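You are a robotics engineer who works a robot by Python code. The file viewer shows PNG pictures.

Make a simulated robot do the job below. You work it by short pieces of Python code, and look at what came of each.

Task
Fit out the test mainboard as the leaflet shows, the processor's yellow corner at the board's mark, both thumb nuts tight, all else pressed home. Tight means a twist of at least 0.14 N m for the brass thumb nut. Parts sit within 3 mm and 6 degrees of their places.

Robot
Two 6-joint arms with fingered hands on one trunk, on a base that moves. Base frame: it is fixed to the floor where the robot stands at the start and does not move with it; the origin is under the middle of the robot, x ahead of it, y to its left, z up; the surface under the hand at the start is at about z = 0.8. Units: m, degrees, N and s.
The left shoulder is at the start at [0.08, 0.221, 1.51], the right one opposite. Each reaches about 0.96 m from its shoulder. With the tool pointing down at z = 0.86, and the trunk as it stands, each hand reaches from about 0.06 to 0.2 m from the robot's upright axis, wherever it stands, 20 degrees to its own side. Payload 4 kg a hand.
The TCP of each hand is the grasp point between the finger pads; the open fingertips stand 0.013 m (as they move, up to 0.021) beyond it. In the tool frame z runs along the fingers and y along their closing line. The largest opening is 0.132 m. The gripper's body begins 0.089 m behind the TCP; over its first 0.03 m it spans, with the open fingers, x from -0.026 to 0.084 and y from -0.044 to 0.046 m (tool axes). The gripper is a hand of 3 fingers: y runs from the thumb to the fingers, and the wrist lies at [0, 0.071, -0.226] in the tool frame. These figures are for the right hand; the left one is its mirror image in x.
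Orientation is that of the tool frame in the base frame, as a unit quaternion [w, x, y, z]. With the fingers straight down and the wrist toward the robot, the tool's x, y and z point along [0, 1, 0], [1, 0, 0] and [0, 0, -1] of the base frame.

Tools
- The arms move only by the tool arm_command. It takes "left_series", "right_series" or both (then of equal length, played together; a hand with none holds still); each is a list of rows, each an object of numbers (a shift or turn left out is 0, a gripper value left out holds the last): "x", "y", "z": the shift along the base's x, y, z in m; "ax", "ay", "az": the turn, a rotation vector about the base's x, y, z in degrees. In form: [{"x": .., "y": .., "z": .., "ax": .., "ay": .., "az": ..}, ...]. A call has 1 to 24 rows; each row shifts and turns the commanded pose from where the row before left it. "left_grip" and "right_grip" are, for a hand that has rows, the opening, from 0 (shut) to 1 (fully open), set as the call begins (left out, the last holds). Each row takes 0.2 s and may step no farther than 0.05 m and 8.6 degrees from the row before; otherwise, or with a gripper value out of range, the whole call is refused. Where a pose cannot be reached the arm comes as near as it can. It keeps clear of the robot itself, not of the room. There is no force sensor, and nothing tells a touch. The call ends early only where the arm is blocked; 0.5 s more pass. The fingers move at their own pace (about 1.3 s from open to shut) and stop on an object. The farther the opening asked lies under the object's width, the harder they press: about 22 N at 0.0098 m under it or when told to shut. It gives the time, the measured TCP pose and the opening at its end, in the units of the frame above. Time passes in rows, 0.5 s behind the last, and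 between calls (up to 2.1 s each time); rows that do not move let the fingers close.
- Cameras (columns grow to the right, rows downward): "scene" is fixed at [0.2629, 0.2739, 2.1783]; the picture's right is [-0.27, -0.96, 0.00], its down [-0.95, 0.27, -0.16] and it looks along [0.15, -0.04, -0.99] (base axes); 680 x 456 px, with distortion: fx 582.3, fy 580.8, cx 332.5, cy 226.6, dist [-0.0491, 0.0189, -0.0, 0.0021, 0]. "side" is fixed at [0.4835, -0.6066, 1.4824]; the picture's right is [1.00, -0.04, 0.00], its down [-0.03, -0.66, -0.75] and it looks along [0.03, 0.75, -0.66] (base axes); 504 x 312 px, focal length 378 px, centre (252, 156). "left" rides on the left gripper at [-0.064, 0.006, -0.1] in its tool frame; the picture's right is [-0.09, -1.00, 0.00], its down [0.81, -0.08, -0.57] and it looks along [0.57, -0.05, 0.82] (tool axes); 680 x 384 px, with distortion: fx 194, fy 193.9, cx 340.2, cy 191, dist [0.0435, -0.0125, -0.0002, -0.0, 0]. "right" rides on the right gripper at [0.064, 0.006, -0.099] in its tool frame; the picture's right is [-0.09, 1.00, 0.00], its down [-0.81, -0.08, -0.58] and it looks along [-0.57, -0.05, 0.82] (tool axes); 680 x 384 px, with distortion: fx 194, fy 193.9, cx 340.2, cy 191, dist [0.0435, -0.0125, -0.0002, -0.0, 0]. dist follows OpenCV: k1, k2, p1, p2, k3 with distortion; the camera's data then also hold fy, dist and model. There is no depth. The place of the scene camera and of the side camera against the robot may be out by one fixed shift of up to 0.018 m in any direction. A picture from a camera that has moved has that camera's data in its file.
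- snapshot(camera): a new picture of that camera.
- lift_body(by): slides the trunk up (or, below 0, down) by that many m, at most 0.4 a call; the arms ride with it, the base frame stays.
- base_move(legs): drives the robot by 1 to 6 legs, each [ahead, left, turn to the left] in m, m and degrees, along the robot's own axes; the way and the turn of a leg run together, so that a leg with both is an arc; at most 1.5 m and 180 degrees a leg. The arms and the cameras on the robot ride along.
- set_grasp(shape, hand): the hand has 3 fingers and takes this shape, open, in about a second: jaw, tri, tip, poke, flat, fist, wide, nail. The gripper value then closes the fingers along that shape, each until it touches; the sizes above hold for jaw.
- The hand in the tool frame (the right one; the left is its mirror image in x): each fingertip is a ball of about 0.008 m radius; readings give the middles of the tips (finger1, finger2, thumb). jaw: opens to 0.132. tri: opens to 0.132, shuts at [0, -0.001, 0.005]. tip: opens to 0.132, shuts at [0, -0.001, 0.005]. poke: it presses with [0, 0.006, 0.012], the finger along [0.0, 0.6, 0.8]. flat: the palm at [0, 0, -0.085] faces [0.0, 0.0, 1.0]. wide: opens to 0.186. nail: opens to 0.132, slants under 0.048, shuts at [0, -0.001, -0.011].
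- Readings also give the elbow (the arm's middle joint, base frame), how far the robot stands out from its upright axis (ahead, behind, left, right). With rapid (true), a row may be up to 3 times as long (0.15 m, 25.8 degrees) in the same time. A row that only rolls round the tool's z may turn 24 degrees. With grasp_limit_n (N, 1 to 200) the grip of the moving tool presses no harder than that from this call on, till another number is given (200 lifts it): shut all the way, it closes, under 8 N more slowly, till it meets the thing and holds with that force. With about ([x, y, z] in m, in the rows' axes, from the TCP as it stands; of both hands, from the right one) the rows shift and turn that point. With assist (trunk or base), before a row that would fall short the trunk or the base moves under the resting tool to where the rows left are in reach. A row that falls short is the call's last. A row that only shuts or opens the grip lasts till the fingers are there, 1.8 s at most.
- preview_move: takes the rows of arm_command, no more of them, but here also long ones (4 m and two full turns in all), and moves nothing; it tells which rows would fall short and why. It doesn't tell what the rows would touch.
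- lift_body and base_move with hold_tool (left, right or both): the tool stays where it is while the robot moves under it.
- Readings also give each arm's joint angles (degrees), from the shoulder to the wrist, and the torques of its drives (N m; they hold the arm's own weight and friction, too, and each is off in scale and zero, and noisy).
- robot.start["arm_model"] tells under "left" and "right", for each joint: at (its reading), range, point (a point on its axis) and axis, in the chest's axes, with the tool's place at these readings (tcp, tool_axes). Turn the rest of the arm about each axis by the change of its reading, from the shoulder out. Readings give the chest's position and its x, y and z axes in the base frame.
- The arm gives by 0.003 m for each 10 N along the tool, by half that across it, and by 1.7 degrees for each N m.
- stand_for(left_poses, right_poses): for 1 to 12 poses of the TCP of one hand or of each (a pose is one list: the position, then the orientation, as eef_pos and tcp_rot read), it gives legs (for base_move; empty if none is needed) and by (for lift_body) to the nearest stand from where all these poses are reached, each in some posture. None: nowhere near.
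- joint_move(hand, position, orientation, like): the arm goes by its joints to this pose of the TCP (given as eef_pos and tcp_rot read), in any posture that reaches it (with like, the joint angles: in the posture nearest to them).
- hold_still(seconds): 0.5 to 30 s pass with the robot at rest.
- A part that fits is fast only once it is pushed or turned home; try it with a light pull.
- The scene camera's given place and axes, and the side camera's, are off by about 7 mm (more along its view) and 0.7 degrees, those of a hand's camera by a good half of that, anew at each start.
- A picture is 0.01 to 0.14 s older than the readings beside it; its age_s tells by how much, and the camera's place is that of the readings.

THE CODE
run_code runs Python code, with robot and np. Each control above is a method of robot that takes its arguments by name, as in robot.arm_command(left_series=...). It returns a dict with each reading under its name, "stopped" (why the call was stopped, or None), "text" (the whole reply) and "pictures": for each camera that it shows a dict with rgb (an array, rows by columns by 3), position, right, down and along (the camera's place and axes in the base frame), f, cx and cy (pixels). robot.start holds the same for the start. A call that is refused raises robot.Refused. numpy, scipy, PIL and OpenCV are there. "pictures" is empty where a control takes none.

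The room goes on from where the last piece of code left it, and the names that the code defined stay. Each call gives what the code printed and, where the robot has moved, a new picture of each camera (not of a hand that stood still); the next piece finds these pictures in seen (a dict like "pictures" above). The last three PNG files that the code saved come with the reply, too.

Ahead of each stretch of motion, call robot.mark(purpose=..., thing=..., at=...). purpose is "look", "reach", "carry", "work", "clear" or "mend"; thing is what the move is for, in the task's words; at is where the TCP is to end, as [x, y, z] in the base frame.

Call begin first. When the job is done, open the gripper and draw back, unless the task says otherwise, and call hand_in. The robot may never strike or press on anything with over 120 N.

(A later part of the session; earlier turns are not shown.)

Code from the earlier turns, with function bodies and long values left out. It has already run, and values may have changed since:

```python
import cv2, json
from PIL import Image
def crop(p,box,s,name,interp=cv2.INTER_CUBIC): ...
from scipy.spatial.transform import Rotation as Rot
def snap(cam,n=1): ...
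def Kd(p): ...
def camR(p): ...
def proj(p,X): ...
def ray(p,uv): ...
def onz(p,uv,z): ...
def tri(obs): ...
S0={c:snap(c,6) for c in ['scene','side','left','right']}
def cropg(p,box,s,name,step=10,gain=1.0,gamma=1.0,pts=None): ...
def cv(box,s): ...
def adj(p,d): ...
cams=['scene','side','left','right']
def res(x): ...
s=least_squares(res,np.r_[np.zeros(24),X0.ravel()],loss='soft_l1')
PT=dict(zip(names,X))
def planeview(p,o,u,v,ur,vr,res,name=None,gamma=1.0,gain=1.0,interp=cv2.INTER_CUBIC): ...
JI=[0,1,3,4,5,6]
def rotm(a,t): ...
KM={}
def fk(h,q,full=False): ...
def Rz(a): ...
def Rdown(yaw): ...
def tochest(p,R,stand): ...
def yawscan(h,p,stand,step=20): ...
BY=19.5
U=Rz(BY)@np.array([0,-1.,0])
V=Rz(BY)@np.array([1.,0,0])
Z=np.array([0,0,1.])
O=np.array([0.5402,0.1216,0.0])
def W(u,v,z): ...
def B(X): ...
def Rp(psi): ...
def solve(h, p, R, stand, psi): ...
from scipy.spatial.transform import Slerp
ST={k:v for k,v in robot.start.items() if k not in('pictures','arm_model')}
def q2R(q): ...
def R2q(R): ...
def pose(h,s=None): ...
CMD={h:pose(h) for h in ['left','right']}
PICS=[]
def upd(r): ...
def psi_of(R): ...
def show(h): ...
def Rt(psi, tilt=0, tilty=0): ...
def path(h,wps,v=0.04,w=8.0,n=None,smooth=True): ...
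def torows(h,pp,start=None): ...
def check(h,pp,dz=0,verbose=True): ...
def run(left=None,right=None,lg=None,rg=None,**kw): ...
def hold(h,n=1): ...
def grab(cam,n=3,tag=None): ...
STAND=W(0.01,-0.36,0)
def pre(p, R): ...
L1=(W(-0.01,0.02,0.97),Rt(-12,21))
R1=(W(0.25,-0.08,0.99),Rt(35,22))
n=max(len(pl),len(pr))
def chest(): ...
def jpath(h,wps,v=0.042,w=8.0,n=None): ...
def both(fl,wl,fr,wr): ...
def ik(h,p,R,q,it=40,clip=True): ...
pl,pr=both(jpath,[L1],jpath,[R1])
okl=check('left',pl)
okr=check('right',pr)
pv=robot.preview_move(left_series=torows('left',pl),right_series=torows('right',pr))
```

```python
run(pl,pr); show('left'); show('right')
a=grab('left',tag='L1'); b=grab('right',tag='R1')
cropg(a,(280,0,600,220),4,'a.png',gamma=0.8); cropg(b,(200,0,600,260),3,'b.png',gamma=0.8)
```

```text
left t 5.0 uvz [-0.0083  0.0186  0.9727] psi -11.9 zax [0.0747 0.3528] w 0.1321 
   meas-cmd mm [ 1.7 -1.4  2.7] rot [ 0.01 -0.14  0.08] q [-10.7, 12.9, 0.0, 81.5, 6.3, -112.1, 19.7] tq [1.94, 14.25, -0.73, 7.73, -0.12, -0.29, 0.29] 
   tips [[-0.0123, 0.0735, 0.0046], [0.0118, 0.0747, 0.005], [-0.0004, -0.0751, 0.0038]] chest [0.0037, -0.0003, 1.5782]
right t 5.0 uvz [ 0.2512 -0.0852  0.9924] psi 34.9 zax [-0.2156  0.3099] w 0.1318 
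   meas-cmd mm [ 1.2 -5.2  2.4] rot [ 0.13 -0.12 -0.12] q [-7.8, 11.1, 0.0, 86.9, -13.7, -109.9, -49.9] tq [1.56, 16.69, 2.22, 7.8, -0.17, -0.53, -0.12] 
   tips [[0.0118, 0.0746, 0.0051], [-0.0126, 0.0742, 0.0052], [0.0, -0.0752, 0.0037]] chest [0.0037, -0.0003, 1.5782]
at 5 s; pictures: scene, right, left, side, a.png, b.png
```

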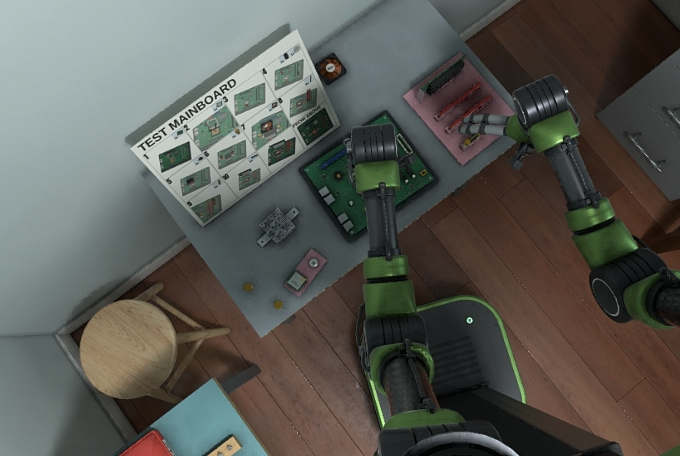

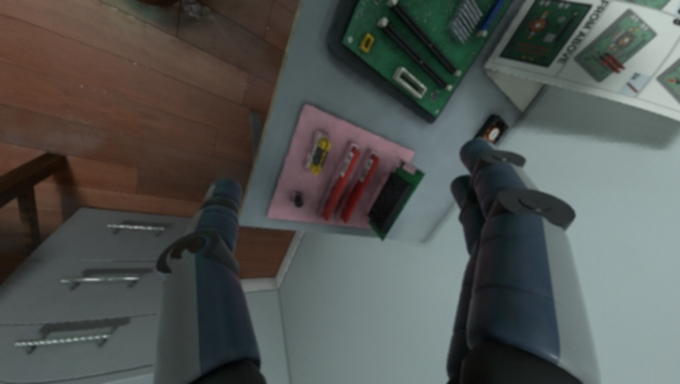

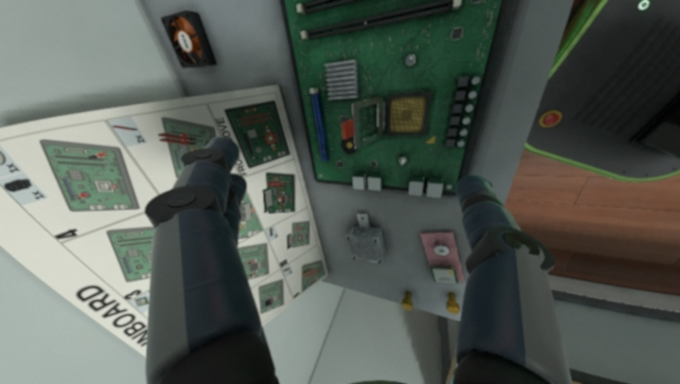

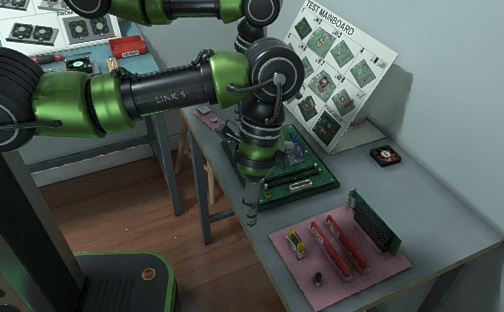

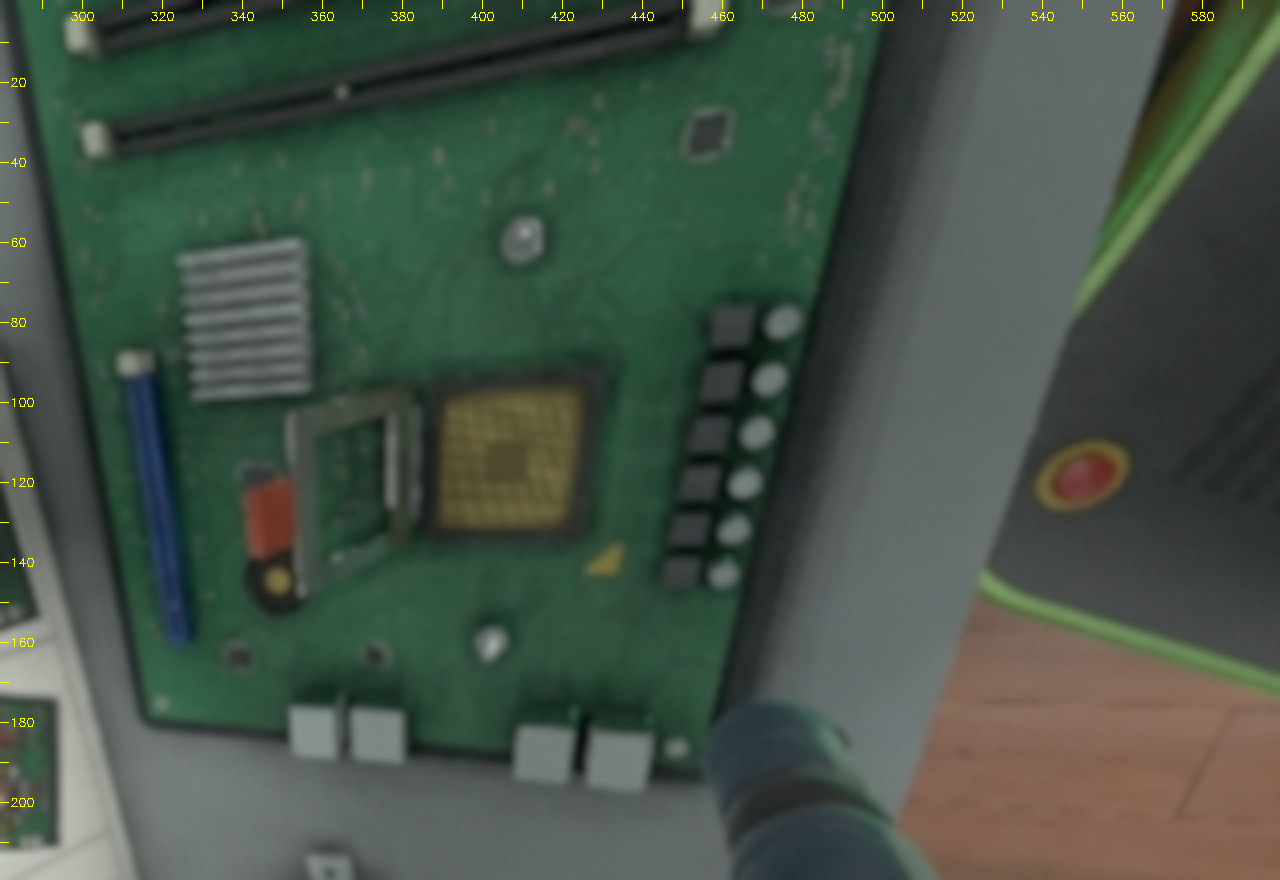

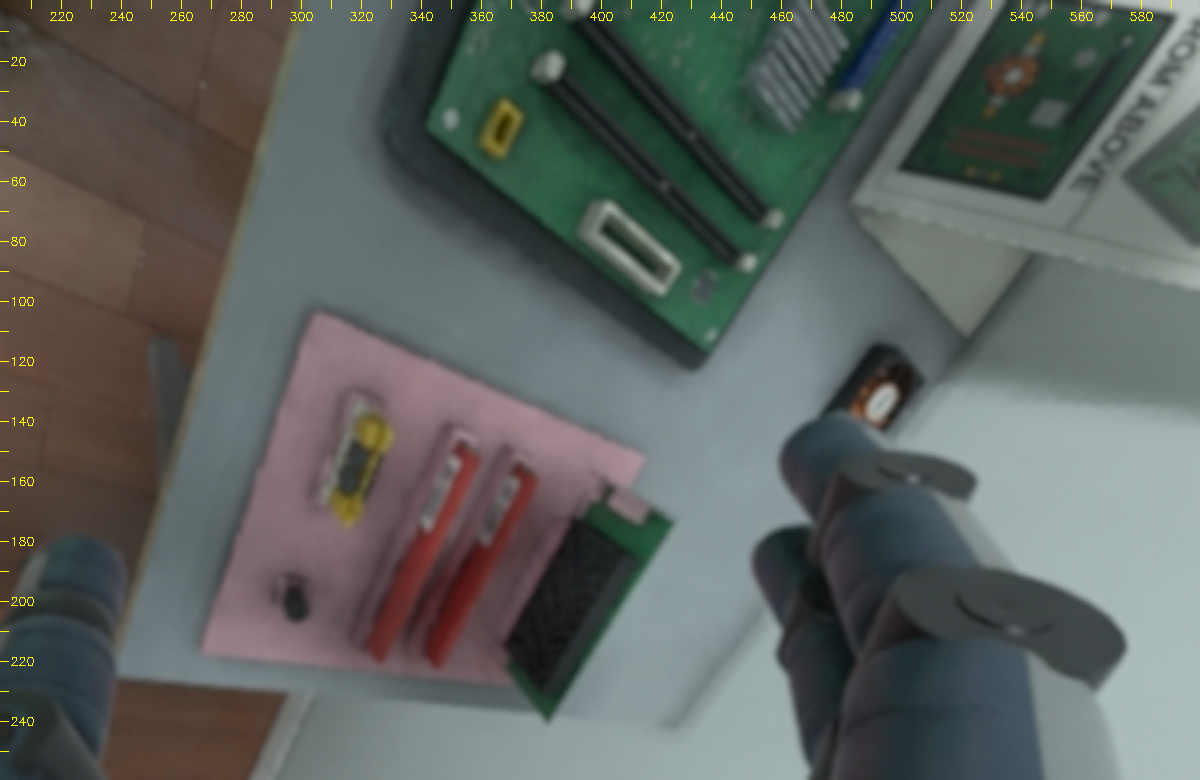

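```python
SC1=snap('scene',6); SD1=snap('side',4)
for h in CMD: CMD[h]=pose(h)
L2=pre(W(-0.262,-0.077,0.905),Rt(17,14))
R2=pre(W(0.30,-0.06,0.94),Rt(80,0))
pl,pr=both(jpath,[L2],jpath,[R2])
okl=check('left',pl); okr=check('right',pr); print(B(np.array([p for p,R in pl])))
pv=robot.preview_move(left_series=torows('left',pl),right_series=torows('right',pr)); print(pv['text'])
```

```text
left n 9 ok min [  -9.  -23.   83.    1. -112.    2.] max [  15.   11.  107.    6. -110.   19.] end [  15.  -23.  107.    1. -110.    2.] e 0.0000
right n 9 ok min [  -7.  -23.   88.  -39. -109.  -81.] max [ -0.   9. 110. -15. -95. -52.] end [ -0. -23. 110. -39. -95. -81.] e 0.0000
[[-0.0255  0.0117  0.9648]
 [-0.0592 -0.0049  0.9501]
 [-0.0917 -0.025   0.9372]
 [-0.1226 -0.0485  0.9261]
 [-0.1513 -0.0754  0.9171]
 [-0.1773 -0.1054  0.9104]
 [-0.2002 -0.1384  0.9061]
 [-0.2195 -0.1738  0.9047]
 [-0.2276 -0.1922  0.905 ]]
every row is in reach
left fingertips at the last pose, as now bent (base frame): [[0.355, 0.282, 0.917], [0.348, 0.305, 0.917], [0.213, 0.252, 0.882]]
right fingertips at the last pose, as now bent (base frame): [[0.301, -0.215, 0.935], [0.324, -0.219, 0.934], [0.287, -0.364, 0.935]]
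at 5 s; pictures: scene, side
```

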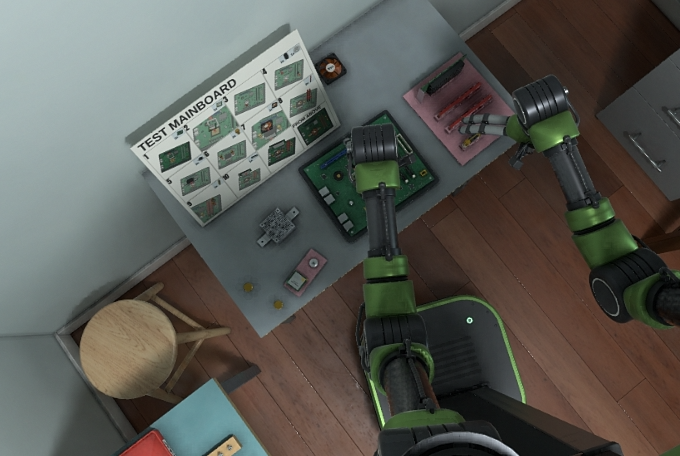

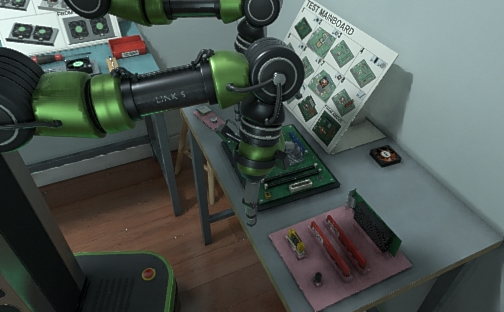

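```python
for h in ['left','right']:
    q=np.array(ST[h+'_joint angles'])[JI]; p,R=pose(h)
    for t in np.linspace(0,1,6):
        pc,Rc=tochest(p,R,(STAND[0]*t,STAND[1]*t,BY*t,1.578)); q,e=ik(h,pc,Rc,q,clip=False); print(h,t,np.round(q),round(e,4))
```

```text
left 0.0 [ -11.   13.   81.    6. -112.   20.] 0.0
left 0.2 [ -16.    9.   86.    7. -113.   21.] 0.0
left 0.4 [ -21.    5.   91.    7. -114.   22.] 0.0
left 0.6000000000000001 [ -25.    2.   95.    8. -114.   23.] 0.0
left 0.8 [ -30.   -2.   99.    8. -115.   25.] 0.0
left 1.0 [ -35.   -6.  103.    8. -115.   26.] 0.0
right 0.0 [  -8.   11.   86.  -14. -110.  -50.] 0.0
right 0.2 [  -4.    3.   97.  -14. -112.  -50.] 0.0
right 0.4 [  -1.   -6.  106.  -14. -113.  -50.] 0.0
right 0.6000000000000001 [   3.  -14.  114.  -14. -112.  -49.] 0.0
right 0.8 [   6.  -23.  121.  -13. -110.  -48.] 0.0
right 1.0 [  10.  -32.  126.  -13. -107.  -47.] 0.0
at 5 s; pictures: none, as the robot has not moved
```

```python
L2=(W(-0.262,-0.077,0.895),Rt(17,14))
q=np.array(ST['left_joint angles'])[JI]
for t in np.linspace(0,1,4):
    pc,Rc=tochest(*L2,(STAND[0]*t,STAND[1]*t,BY*t,1.578)); q,e=ik('left',pc,Rc,q,clip=False); print(t,np.round(q),round(e,4))
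pl=jpath('left',[L2]); ok=check('left',pl); print(B(np.array([p for p,R in pl])))
pv=robot.preview_move(left_series=torows('left',pl)); print(pv['text'])
if ok and 'fall short' not in pv['text']:
    run(pl,lg=0.6); show('left')
    a=grab('left',tag='L2a'); SC2=snap('scene',6)
    cropg(a,(240,60,440,260),5,'a.png',gamma=0.8)
```

```text
0.0 [  23.   -6.   90.    6. -110.   14.] 0.0
0.3333333333333333 [  19.  -12.   96.    5. -110.   12.] 0.0
0.6666666666666666 [  16.  -18.  101.    4. -109.    8.] 0.0
1.0 [  15.  -23.  104.    1. -108.    2.] 0.0
left n 8 ok min [  -9.   -6.   82.    6. -112.   14.] max [  23.   12.   91.    6. -110.   19.] end [  23.   -6.   91.    6. -110.   14.] e 0.0000
[[-0.028   0.0186  0.9664]
 [-0.0673  0.0156  0.9542]
 [-0.1063  0.0085  0.9423]
 [-0.1444 -0.0028  0.9308]
 [-0.181  -0.0185  0.9199]
 [-0.2156 -0.0386  0.9094]
 [-0.2474 -0.0631  0.8996]
 [-0.262  -0.077   0.895 ]]
every row is in reach
left fingertips at the last pose, as now bent (base frame): [[0.445, 0.377, 0.907], [0.431, 0.397, 0.907], [0.321, 0.301, 0.872]]
left t 7.1 uvz [-0.2627 -0.0781  0.8952] psi 16.7 zax [-0.0743  0.2334] w 0.0801 
   meas-cmd mm [-0.7 -1.1  0.2] rot [ 0.3  -0.   -0.27] q [22.9, -6.1, 0.0, 90.7, 6.1, -109.6, 14.1] tq [1.95, 8.8, -0.77, 7.07, -0.14, -0.42, 0.2] 
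   tips [[-0.0126, 0.0471, 0.0058], [0.0123, 0.0461, 0.0058], [0.0002, -0.0496, 0.0038]] chest [0.0037, -0.001, 1.5785]
at 7 s; pictures: scene, left, side, a.png
```

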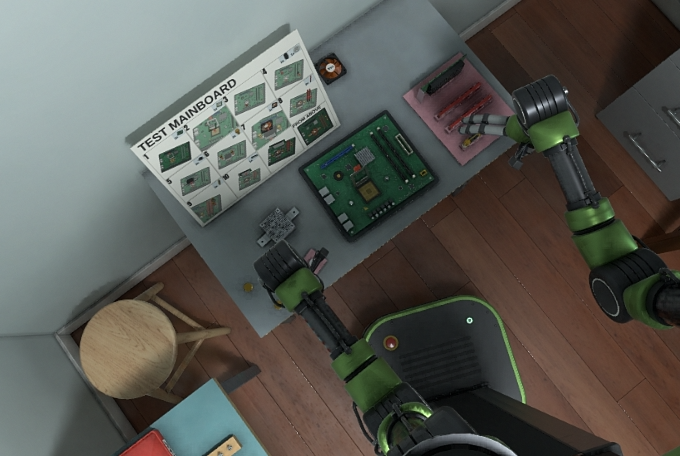

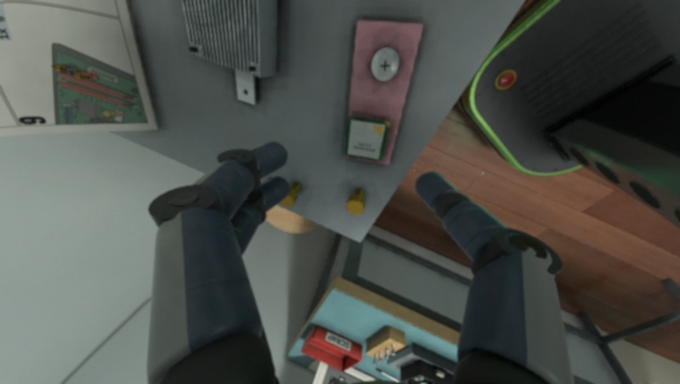

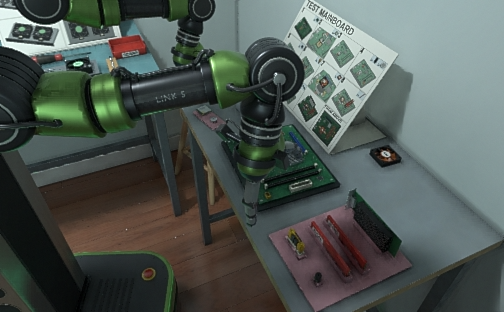

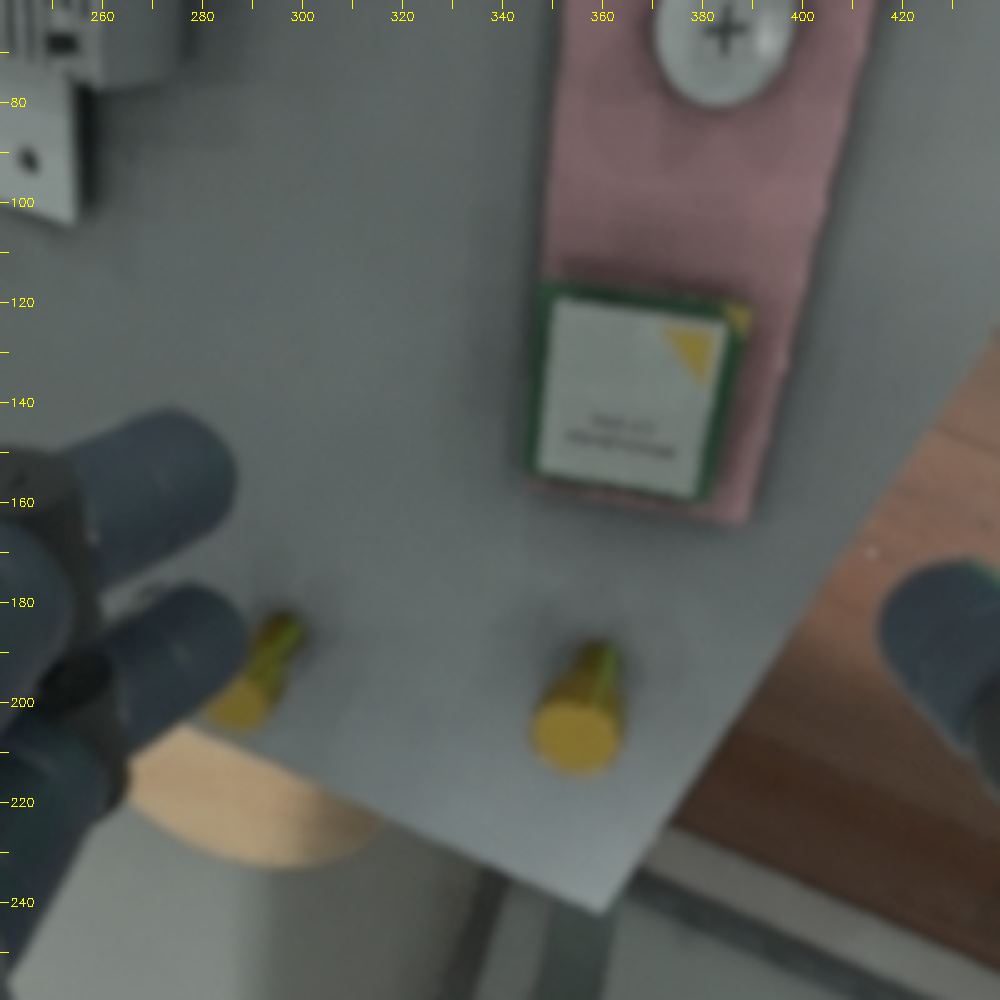

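```python
robot.mark(purpose='reach',thing='processor',at=W(-0.262,-0.077,0.825).tolist())
th=np.radians(BY); d=Rz(-BY/2)@STAND/(np.sin(th/2)/(th/2))
r=upd(robot.base_move(legs=[[float(d[0]),float(d[1]),BY]],hold_tool='both')); print(r['text'])
show('left'); show('right')
for h in CMD: CMD[h]=pose(h)
a=grab('left',tag='L2b'); b=grab('right',tag='R1b')
```

```text
time: 11.9
left_eef_pos: [0.3808, 0.3424, 0.8945]
left_tcp_rot: [0.053, 0.448, 0.886, 0.111]
left_width: 0.0801
left_shape: jaw
left_fingertips: [[-0.0126, 0.0471, 0.0058], [0.0123, 0.0461, 0.0058], [0.0002, -0.0496, 0.0038]]
left_joint angles: [14.5, -22.9, 0.0, 104.5, 0.9, -107.5, 2.5]
left_joint torques: [2.11, 1.85, -0.38, 6.96, -0.17, -0.33, 0.23]
left_elbow: [0.1145, 0.1631, 1.2204]
right_eef_pos: [0.5435, -0.1444, 0.9918]
right_tcp_rot: [0.057, 0.299, 0.935, 0.183]
right_width: 0.1318
right_shape: jaw
right_fingertips: [[0.0118, 0.0746, 0.0051], [-0.0126, 0.0742, 0.0052], [0.0, -0.0752, 0.0037]]
right_joint angles: [10.2, -31.5, 0.0, 125.8, -13.0, -106.8, -47.7]
right_joint torques: [1.49, -3.75, 2.09, 7.91, -0.14, -0.14, -0.21]
right_elbow: [0.1938, -0.2136, 1.2395]
trunk travel left (down, up): [-0.832, 0.008]
robot x, y, heading: [0.2112, -0.0083, 19.6]
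stands out: [0.355, 0.29, 0.328, 0.314]
chest position: [0.2051, -0.0086, 1.5802]
chest axes: [[0.9429, 0.333, 0.0], [-0.333, 0.9429, 0.0], [0.0, 0.0, 1.0]]
left t 11.9 uvz [-0.2613 -0.0766  0.8945] psi 16.8 zax [-0.076   0.2319] w 0.0801 
   meas-cmd mm [ 0.7  0.4 -0.5] rot [ 0.33  0.09 -0.11] q [14.5, -22.9, 0.0, 104.5, 0.9, -107.5, 2.5] tq [2.11, 1.85, -0.38, 6.96, -0.17, -0.33, 0.23] 
   tips [[-0.0126, 0.0471, 0.0058], [0.0123, 0.0461, 0.0058], [0.0002, -0.0496, 0.0038]] chest [0.2051, -0.0086, 1.5802]
right t 11.9 uvz [ 0.2518 -0.0857  0.9918] psi 35.0 zax [-0.2183  0.3064] w 0.1318 
   meas-cmd mm [ 0.7 -0.5 -0.6] rot [0.04 0.2  0.18] q [10.2, -31.5, 0.0, 125.8, -13.0, -106.8, -47.7] tq [1.49, -3.75, 2.09, 7.91, -0.14, -0.14, -0.21] 
   tips [[0.0118, 0.0746, 0.0051], [-0.0126, 0.0742, 0.0052], [0.0, -0.0752, 0.0037]] chest [0.2051, -0.0086, 1.5802]
at 12 s; pictures: scene, side
```

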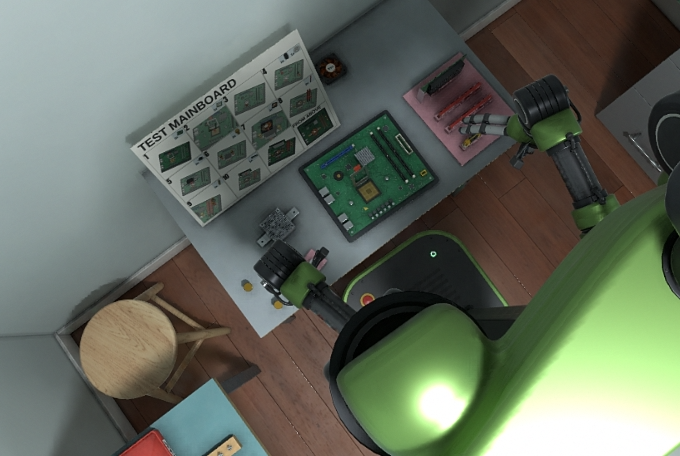

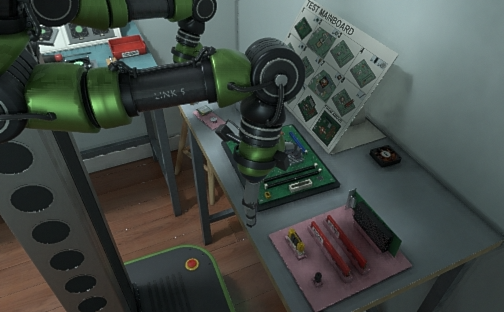

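```python
dS=dict(zip(cams,s.x[:24].reshape(4,6)))
HE={'left':np.zeros(6),'right':np.zeros(6)}; DP={}
def he(p,d):
    q=dict(p); R=camR(p); q['position']=p['position']+R.T@d[:3]
    q['right'],q['down'],q['along']=Rot.from_rotvec(d[3:]).as_matrix().T@R; return q
def cal(p,cam=None):
    if isinstance(p,(int,np.integer)): p=PICS[p]
    cam=cam or p['cam']
    if cam in('scene','side'): return adj(p,dS[cam])
    return adj(he(p,HE[cam]),DP.get(p.get('id'),np.zeros(6)))
for p,c,t in [(S0['scene'],'scene','S0'),(S0['side'],'side','S0'),(SC1,'scene','SC1'),(SC2,'scene','SC2')]:
    p['cam']=c;p['tag']=t;p['id']=len(PICS);p['st']=None;PICS.append(p)
print([(p['id'],p['cam'],p['tag']) for p in PICS])
def top(p,ur,vr,z,res,name=None,gamma=0.8,gain=1.0,step=0.01,pts=None):
    q=cal(p) if isinstance(p,(int,np.integer)) else p
    im=planeview(q,O+Z*z,U,V,ur,vr,res,None,gamma,gain).copy()
    k=max(1,int(np.ceil(45*res/step)))
    for i in range(int(np.ceil(ur[0]/step)),int(ur[1]/step)+1):
        X=int(round((i*step-ur[0])/res)); cv2.line(im,(X,0),(X,7),(255,255,0),1)
        if i%k==0: cv2.putText(im,'%g'%round(i*step*1000,1),(X-12,19),0,0.38,(255,255,0),1)
    for i in range(int(np.ceil(vr[0]/step)),int(vr[1]/step)+1):
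        Y=int(round((vr[1]-i*step)/res)); cv2.line(im,(0,Y),(7,Y),(255,255,0),1)
        if i%k==0: cv2.putText(im,'%g'%round(i*step*1000,1),(9,Y+4),0,0.38,(255,255,0),1)
    if pts is not None:
        for u in pts: cv2.drawMarker(im,(int(round((u[0]-ur[0])/res)),int(round((vr[1]-u[1])/res))),(255,0,255),cv2.MARKER_CROSS,7,1)
    if name: Image.fromarray(im).save(name)
    return im
top(4,(-0.11,0.16),(-0.08,0.15),0.82,0.0002,'a.png');
top(12,(-0.11,0.16),(-0.08,0.15),0.82,0.0002,'b.png');
top(2,(-0.11,0.16),(-0.08,0.15),0.82,0.0002,'c.png');
```

```text
[(0, 'left', 'start'), (1, 'right', 'start'), (2, 'left', 'lifted'), (3, 'right', 'lifted'), (4, 'left', 'L1'), (5, 'right', 'R1'), (6, 'left', 'L2a'), (7, 'left', 'L2b'), (8, 'right', 'R1b'), (9, 'scene', 'S0'), (10, 'side', 'S0'), (11, 'scene', 'SC1'), (12, 'scene', 'SC2')]
at 12 s; pictures: a.png, b.png, c.png
```

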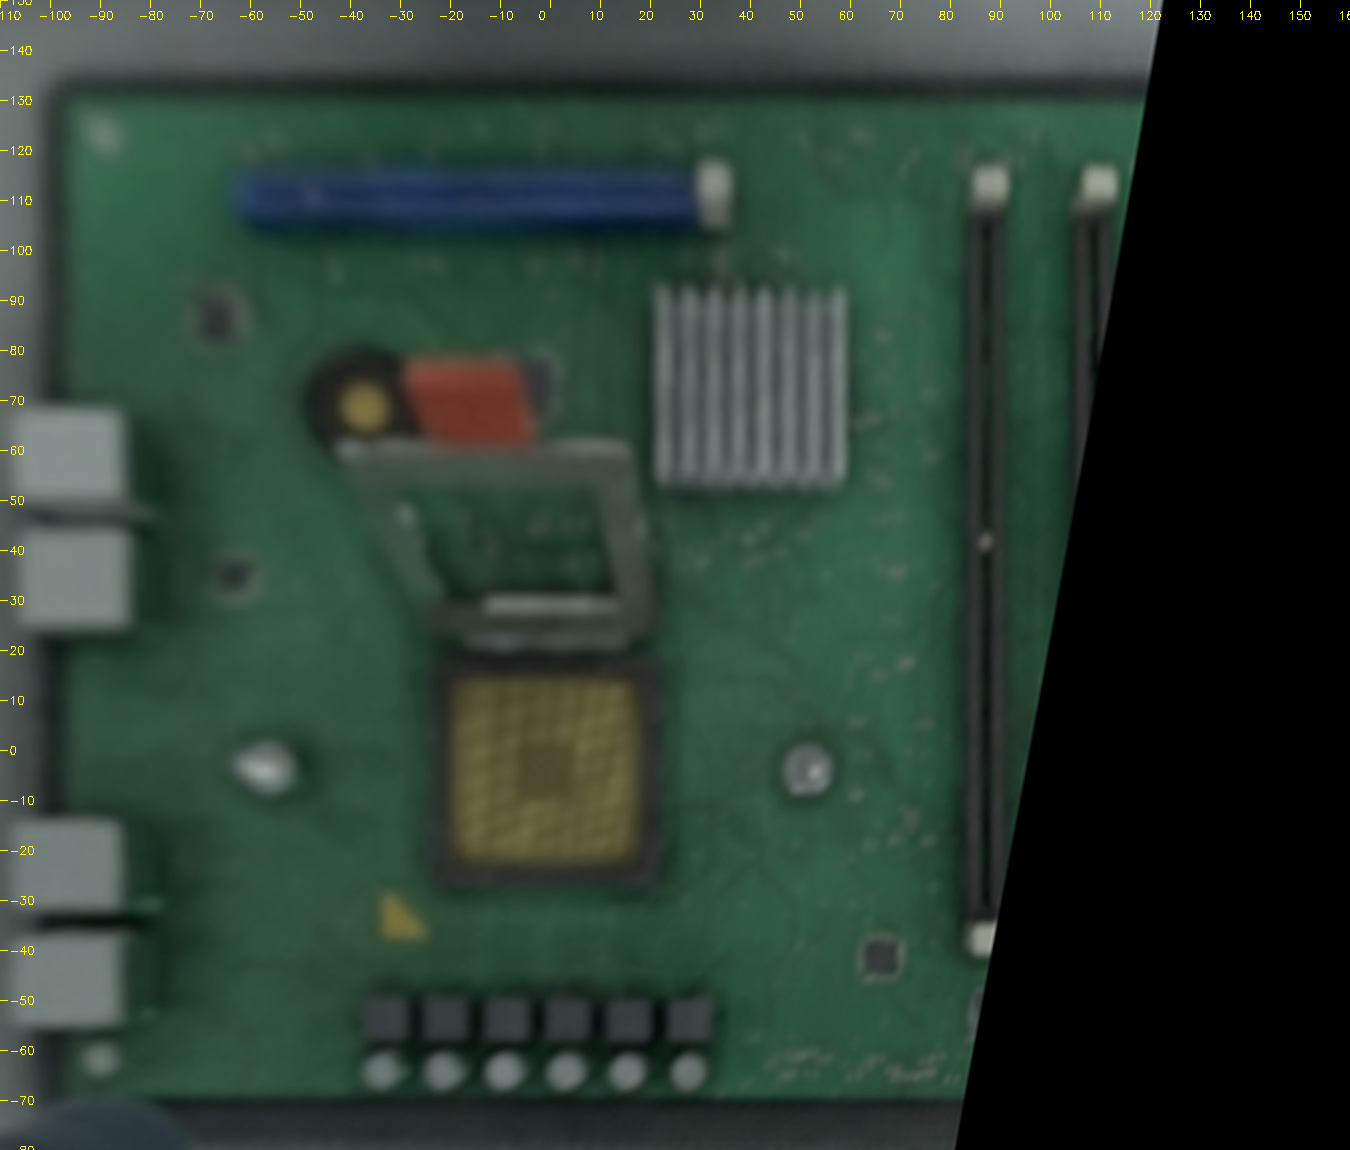

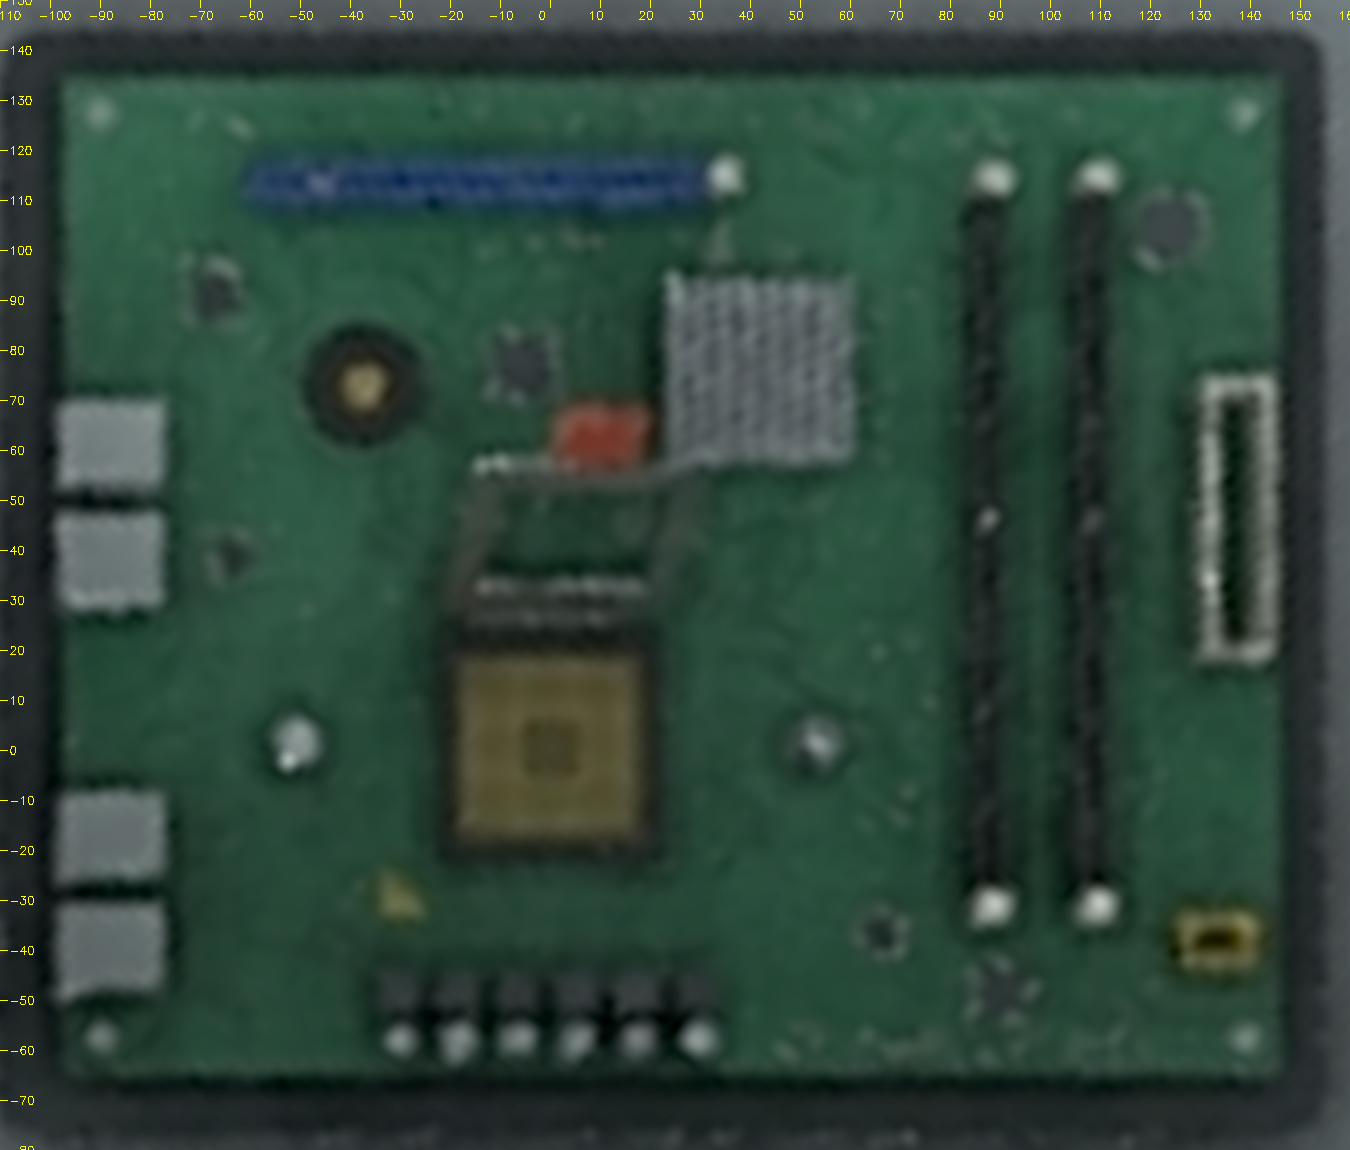

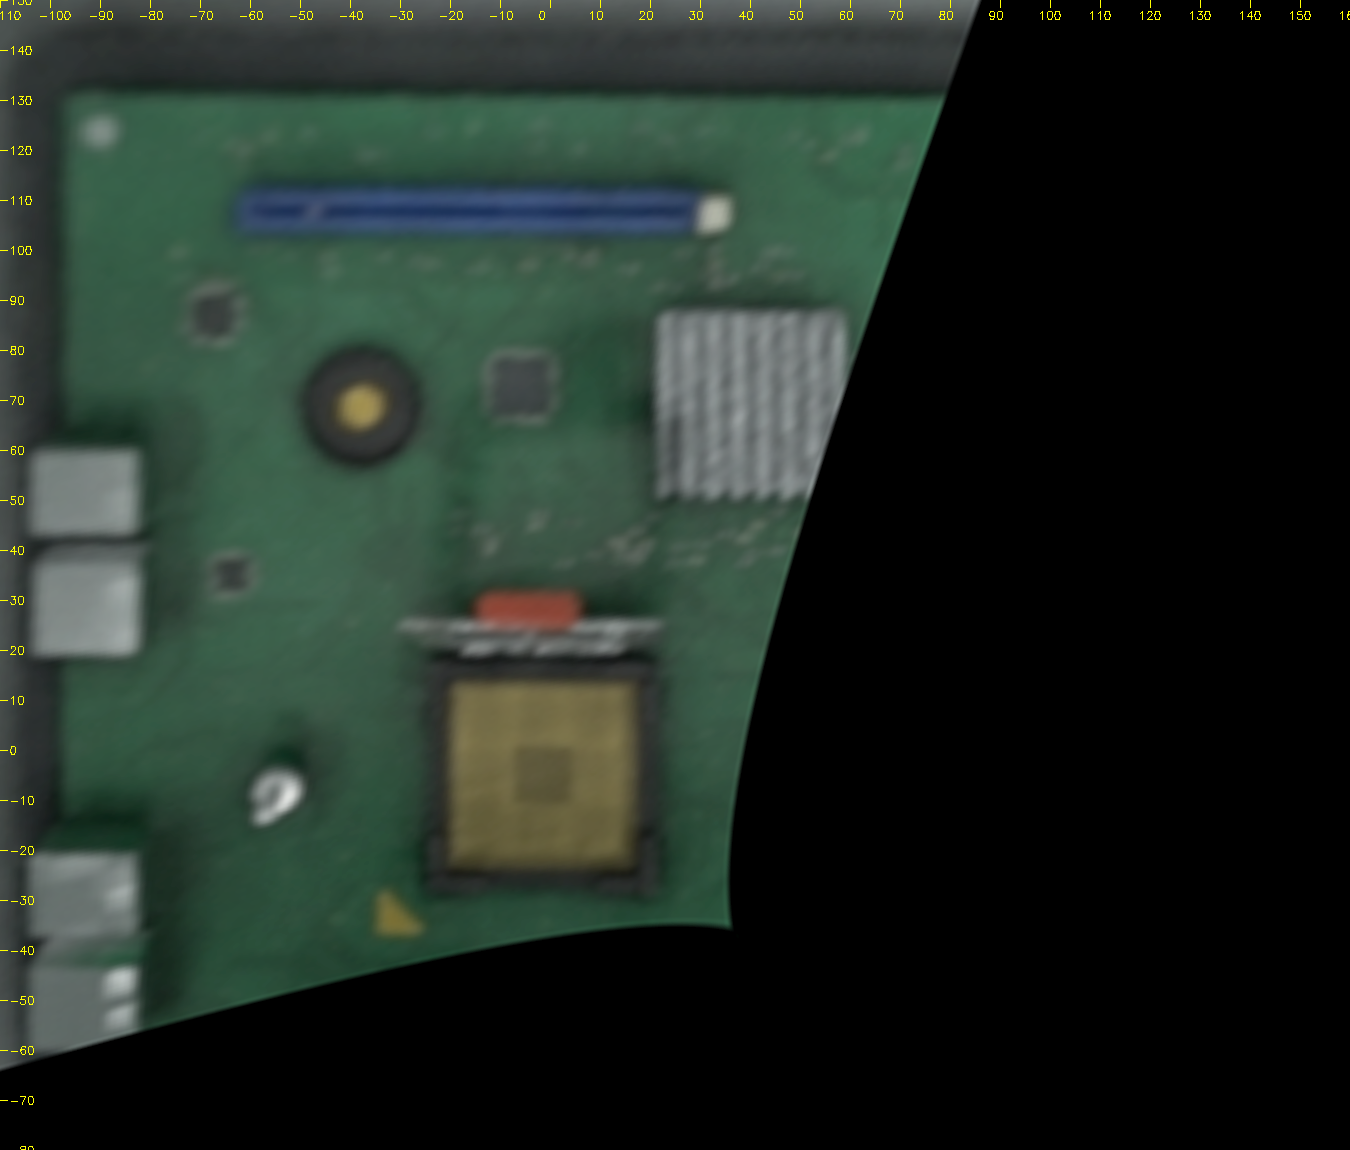

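```python
from scipy.ndimage import map_coordinates, gaussian_filter
from scipy.optimize import minimize
def samp(q,X):
    if '_f' not in q: q['_f']=q['rgb'].astype(np.float32)
    uv=proj(q,X).astype(np.float32); sh=uv.shape[:-1]; uv=uv.reshape(-1,2)
    ok=(uv[:,0]>0.5)&(uv[:,0]<q['rgb'].shape[1]-1.5)&(uv[:,1]>0.5)&(uv[:,1]<q['rgb'].shape[0]-1.5)
    I=np.stack([map_coordinates(q['_f'][...,c],[uv[:,1],uv[:,0]],order=1,mode='nearest') for c in range(3)],-1)
    return I.reshape(sh+(3,)),ok.all()
def sym(q,X,r,search=0.003,rv=None):
    rv=rv or r
    g=np.linspace(-1,1,17); A,Bq=np.meshgrid(g,g); m=(A**2+Bq**2<=1); a=A[m]; b=Bq[m]; w=np.clip(2.5*(1-np.hypot(a,b)),0.0,1)
    D=a[:,None]*U*r+b[:,None]*V*rv; G=np.c_[np.ones_like(a),a,b]; Pj=np.linalg.pinv(G*np.sqrt(w)[:,None])*np.sqrt(w)
    def f(c):
        I,ok=samp(q,W(X[0]+c[0]*1e-3,X[1]+c[1]*1e-3,X[2])+D)
        if not ok: return 2.0
        I=I-G@(Pj@I); return (w[:,None]*(I-I[::-1])**2).sum()/(2*(w[:,None]*I**2).sum()+1e-6)
    gs=np.arange(-search*1e3,search*1e3+1e-6,min(r*1e3/5,max(search*1e3/2,0.2)))
    best=min(((f((x,y)),x,y) for x in gs for y in gs))
    o=minimize(f,best[1:],method='Nelder-Mead',options=dict(xatol=0.01,fatol=1e-4,initial_simplex=np.array(best[1:])+np.array([[0,0],[.3,0],[0,.3]])))
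    return np.array([X[0]+o.x[0]*1e-3,X[1]+o.x[1]*1e-3,X[2]]),o.fun
FT={'screwFL':([-.090,.127,.820],.006),'screwFR':([.139,.127,.820],.006),'screwNL':([-.090,-.058,.820],.006),'screwNR':([.139,-.058,.820],.006),
'chipA':([-.067,.091,.820],.009),'chipB':([-.063,.0385,.820],.008),'chipC':([-.006,.076,.820],.010),'chipD':([.066,-.037,.820],.008),'chipE':([.124,.104,.820],.010),'chipF':([.090,-.048,.820],.009),
'sock':([0,0,.823],.011),'bhold':([-.038,.073,.820],.008),'key1':([.0875,.046,.825],.004),'key2':([.1085,.046,.825],.004),
'bat':(list(B(PT['bat'])),.012),'nut1':(list(B(PT['nut1'])),.013),'nut2':(list(B(PT['nut2'])),.013),'fan':(list(B(PT['fan'])),.016),'cpu':(list(B(PT['cpu'])),.028),
'hsR':(list(B(PT['hsR'])),.006),'hsL':([-.2775,.044,.808],.006)}
FX={k:np.array(v[0]) for k,v in FT.items()}; FR={k:v[1] for k,v in FT.items()}
OBS={}
def detect(i,names=None,search=0.003,shift=(0,0),thr=0.25,name=None,skip=()):
    q=cal(i); tiles=[]; out=[]
    for k in (names or FX):
        if k in skip or k not in FR: continue
        X=FX[k]+np.r_[shift,0]; uv=proj(q,W(*X))
        if not(3<uv[0]<q['rgb'].shape[1]-3 and 3<uv[1]<q['rgb'].shape[0]-3): continue
        c,sc=sym(q,X,FR[k],search); d=(c-FX[k])[:2]*1e3
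        good=sc<thr and np.abs(c-X).max()<search*1.3
        if good: OBS[(i,k)]=proj(q,W(*c))
        else: OBS.pop((i,k),None)
        out.append('%s%s(%.1f,%.1f|%.2f)'%(k,'' if good else '!',d[0],d[1],sc))
        r=FR[k]*1.5; t=planeview(q,W(*c),U,V,(-r,r),(-r,r),2*r/90,None,0.75)[:90,:90].copy()
        cv2.drawMarker(t,(45,45),(0,255,0) if good else (255,0,0),cv2.MARKER_CROSS,7,1); cv2.putText(t,'%d %s'%(i,k),(1,10),0,0.35,(255,255,0),1); tiles.append(t)
    print(i,PICS[i]['cam'],' '.join(out))
    return tiles
def sheet(tiles,name,n=15):
    tiles=list(tiles)
    if not tiles: return
    tiles+=[np.zeros_like(tiles[0])]*(-len(tiles)%n)
    Image.fromarray(np.vstack([np.hstack(tiles[i:i+n]) for i in range(0,len(tiles),n)])).save(name)
T=[]
for i in [0,2,4,6,7]: T+=detect(i,shift=(0,-0.004))
for i in [1,3,5,8]: T+=detect(i,shift=(0,0.002),search=0.004)
for i in [9,12,10]: T+=detect(i)
sheet(T,'a.png')
```

```text
0 left screwFL(0.6,-2.4|0.00) chipA(0.2,-3.2|0.10) chipB(-0.1,-2.4|0.12) chipC!(-2.3,-5.4|0.27) bhold(0.7,-3.4|0.00) nut1(-0.7,-1.7|0.07) fan(-0.4,-4.4|0.02) hsR(0.6,-2.7|0.01) hsL(3.3,-2.4|0.06)
2 left screwFL(0.0,-3.3|0.00) chipA(-0.3,-4.0|0.09) chipB(-0.6,-3.3|0.12) chipC!(-2.7,-5.9|0.37) sock(-1.1,-3.8|0.10) bhold(0.2,-4.3|0.00) bat!(-0.5,-3.1|0.32) nut1(-2.4,-2.5|0.09) nut2(-3.3,-3.5|0.22) fan(-0.6,-5.5|0.02) cpu!(0.5,-1.1|0.35) hsR(0.1,-3.4|0.00) hsL(0.4,-6.2|0.02)
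4 left screwFL(0.6,-3.9|0.02) screwNL(0.0,-3.9|0.00) chipA(-0.0,-5.3|0.05) chipB(-0.2,-3.4|0.13) chipC(-2.7,-6.2|0.17) chipD(0.1,-4.4|0.08) sock(-0.4,-4.4|0.14) bhold(0.8,-4.2|0.02) key1(-1.3,-5.5|0.02) bat(0.5,-3.7|0.07) nut1!(3.9,-3.5|0.06) nut2(-2.9,-2.4|0.18) fan(0.1,-5.0|0.02) cpu!(2.3,-2.4|0.32) hsR(0.3,-3.6|0.01) hsL(2.5,-0.2|0.04)
6 left bat(2.8,-3.5|0.14) nut1!(5.0,-6.3|0.32) nut2(-0.4,-3.3|0.18) cpu(3.7,-2.8|0.09) hsL(3.1,-7.2|0.09)
7 left bat!(0.8,-2.5|0.46) nut1!(-2.6,-2.0|0.36) nut2!(4.3,-1.2|0.09) cpu(2.1,-1.8|0.12) hsL(0.8,-5.7|0.09)
1 right screwFR(0.4,5.7|0.00) screwNR(1.0,3.6|0.00) chipD!(4.5,1.8|0.36) chipE(0.6,5.9|0.13) chipF(0.9,3.0|0.11) key1(-1.0,3.8|0.01) key2(-0.7,3.9|0.01)
3 right screwFR(1.2,4.8|0.00) screwNR(1.9,2.8|0.00) chipD(1.3,2.6|0.06) chipE(0.9,4.9|0.13) chipF(1.3,1.8|0.23) key1(4.2,3.3|0.06) key2(-1.7,5.8|0.07)
5 right screwFR(-2.1,7.0|0.01) screwNR(-1.5,3.7|0.01) chipE(1.9,3.7|0.23) key1(0.9,-1.9|0.01) key2(0.8,6.0|0.03) fan!(-6.1,2.1|0.15)
8 right screwFR!(3.4,-7.5|0.04) screwNR(-1.7,3.4|0.00) chipE!(-0.8,1.9|0.29) key1(0.8,-0.9|0.01) key2(4.0,-2.2|0.04) fan!(-5.9,2.3|0.11)
9 scene screwFL(-0.1,0.6|0.01) screwFR(0.0,0.4|0.07) screwNL!(4.0,-3.3|0.04) screwNR(0.2,0.4|0.02) chipA(-2.5,-3.3|0.08) chipB(1.6,-1.7|0.04) chipC!(-5.0,-0.4|0.25) chipD(-0.0,0.5|0.15) chipE!(2.0,2.5|0.40) chipF!(3.5,2.9|0.37) sock(-0.4,0.1|0.05) bhold!(-2.0,-4.6|0.04) key1(-1.0,-0.6|0.06) key2(-0.7,0.1|0.02) bat!(-0.5,0.1|0.39) nut1(-1.5,2.7|0.16) nut2(-1.8,3.0|0.13) fan(-0.1,-0.5|0.11) cpu(0.2,0.5|0.06) hsR(0.4,0.3|0.03) hsL(1.9,-2.5|0.06)
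12 scene screwFL(-0.1,0.6|0.02) screwFR(0.0,0.4|0.06) screwNL(0.2,0.7|0.02) screwNR(0.2,0.4|0.02) chipA!(-1.3,0.3|0.36) chipB!(-0.6,0.6|0.28) chipC!(-3.4,1.9|0.40) chipD(-0.0,0.4|0.16) chipE!(1.4,-2.4|0.54) chipF!(3.5,2.8|0.36) sock(-0.5,-0.0|0.06) bhold(0.7,-0.1|0.04) key1(-0.9,-0.5|0.04) key2(-1.7,-1.3|0.03) bat!(-1.7,-5.9|0.09) nut1(-2.4,1.8|0.18) nut2(3.3,-3.4|0.07) fan(-0.8,-0.4|0.05) cpu!(3.6,-5.8|0.17) hsR(0.4,0.3|0.04) hsL(1.9,-2.4|0.05)
10 side screwFL(-0.9,0.8|0.06) screwFR(0.4,1.4|0.03) screwNL(-0.2,0.4|0.00) screwNR(-0.2,0.7|0.02) chipA!(-1.5,-4.1|0.11) chipB(-0.2,1.4|0.17) chipC(-2.2,0.8|0.17) chipD(3.8,-0.8|0.23) chipE(2.5,-3.6|0.12) chipF!(0.0,-0.4|0.36) sock(0.5,-0.1|0.12) bhold(-3.6,-0.1|0.01) key1(-3.1,1.0|0.02) key2(-0.4,-0.9|0.01) bat!(4.6,2.6|0.20) nut1(3.7,0.5|0.24) nut2!(-4.9,1.0|0.18) fan(0.2,0.1|0.06) cpu(0.7,-0.1|0.18) hsR(2.0,0.3|0.06) hsL!(-5.8,0.1|0.07)
at 12 s; pictures: a.png
```

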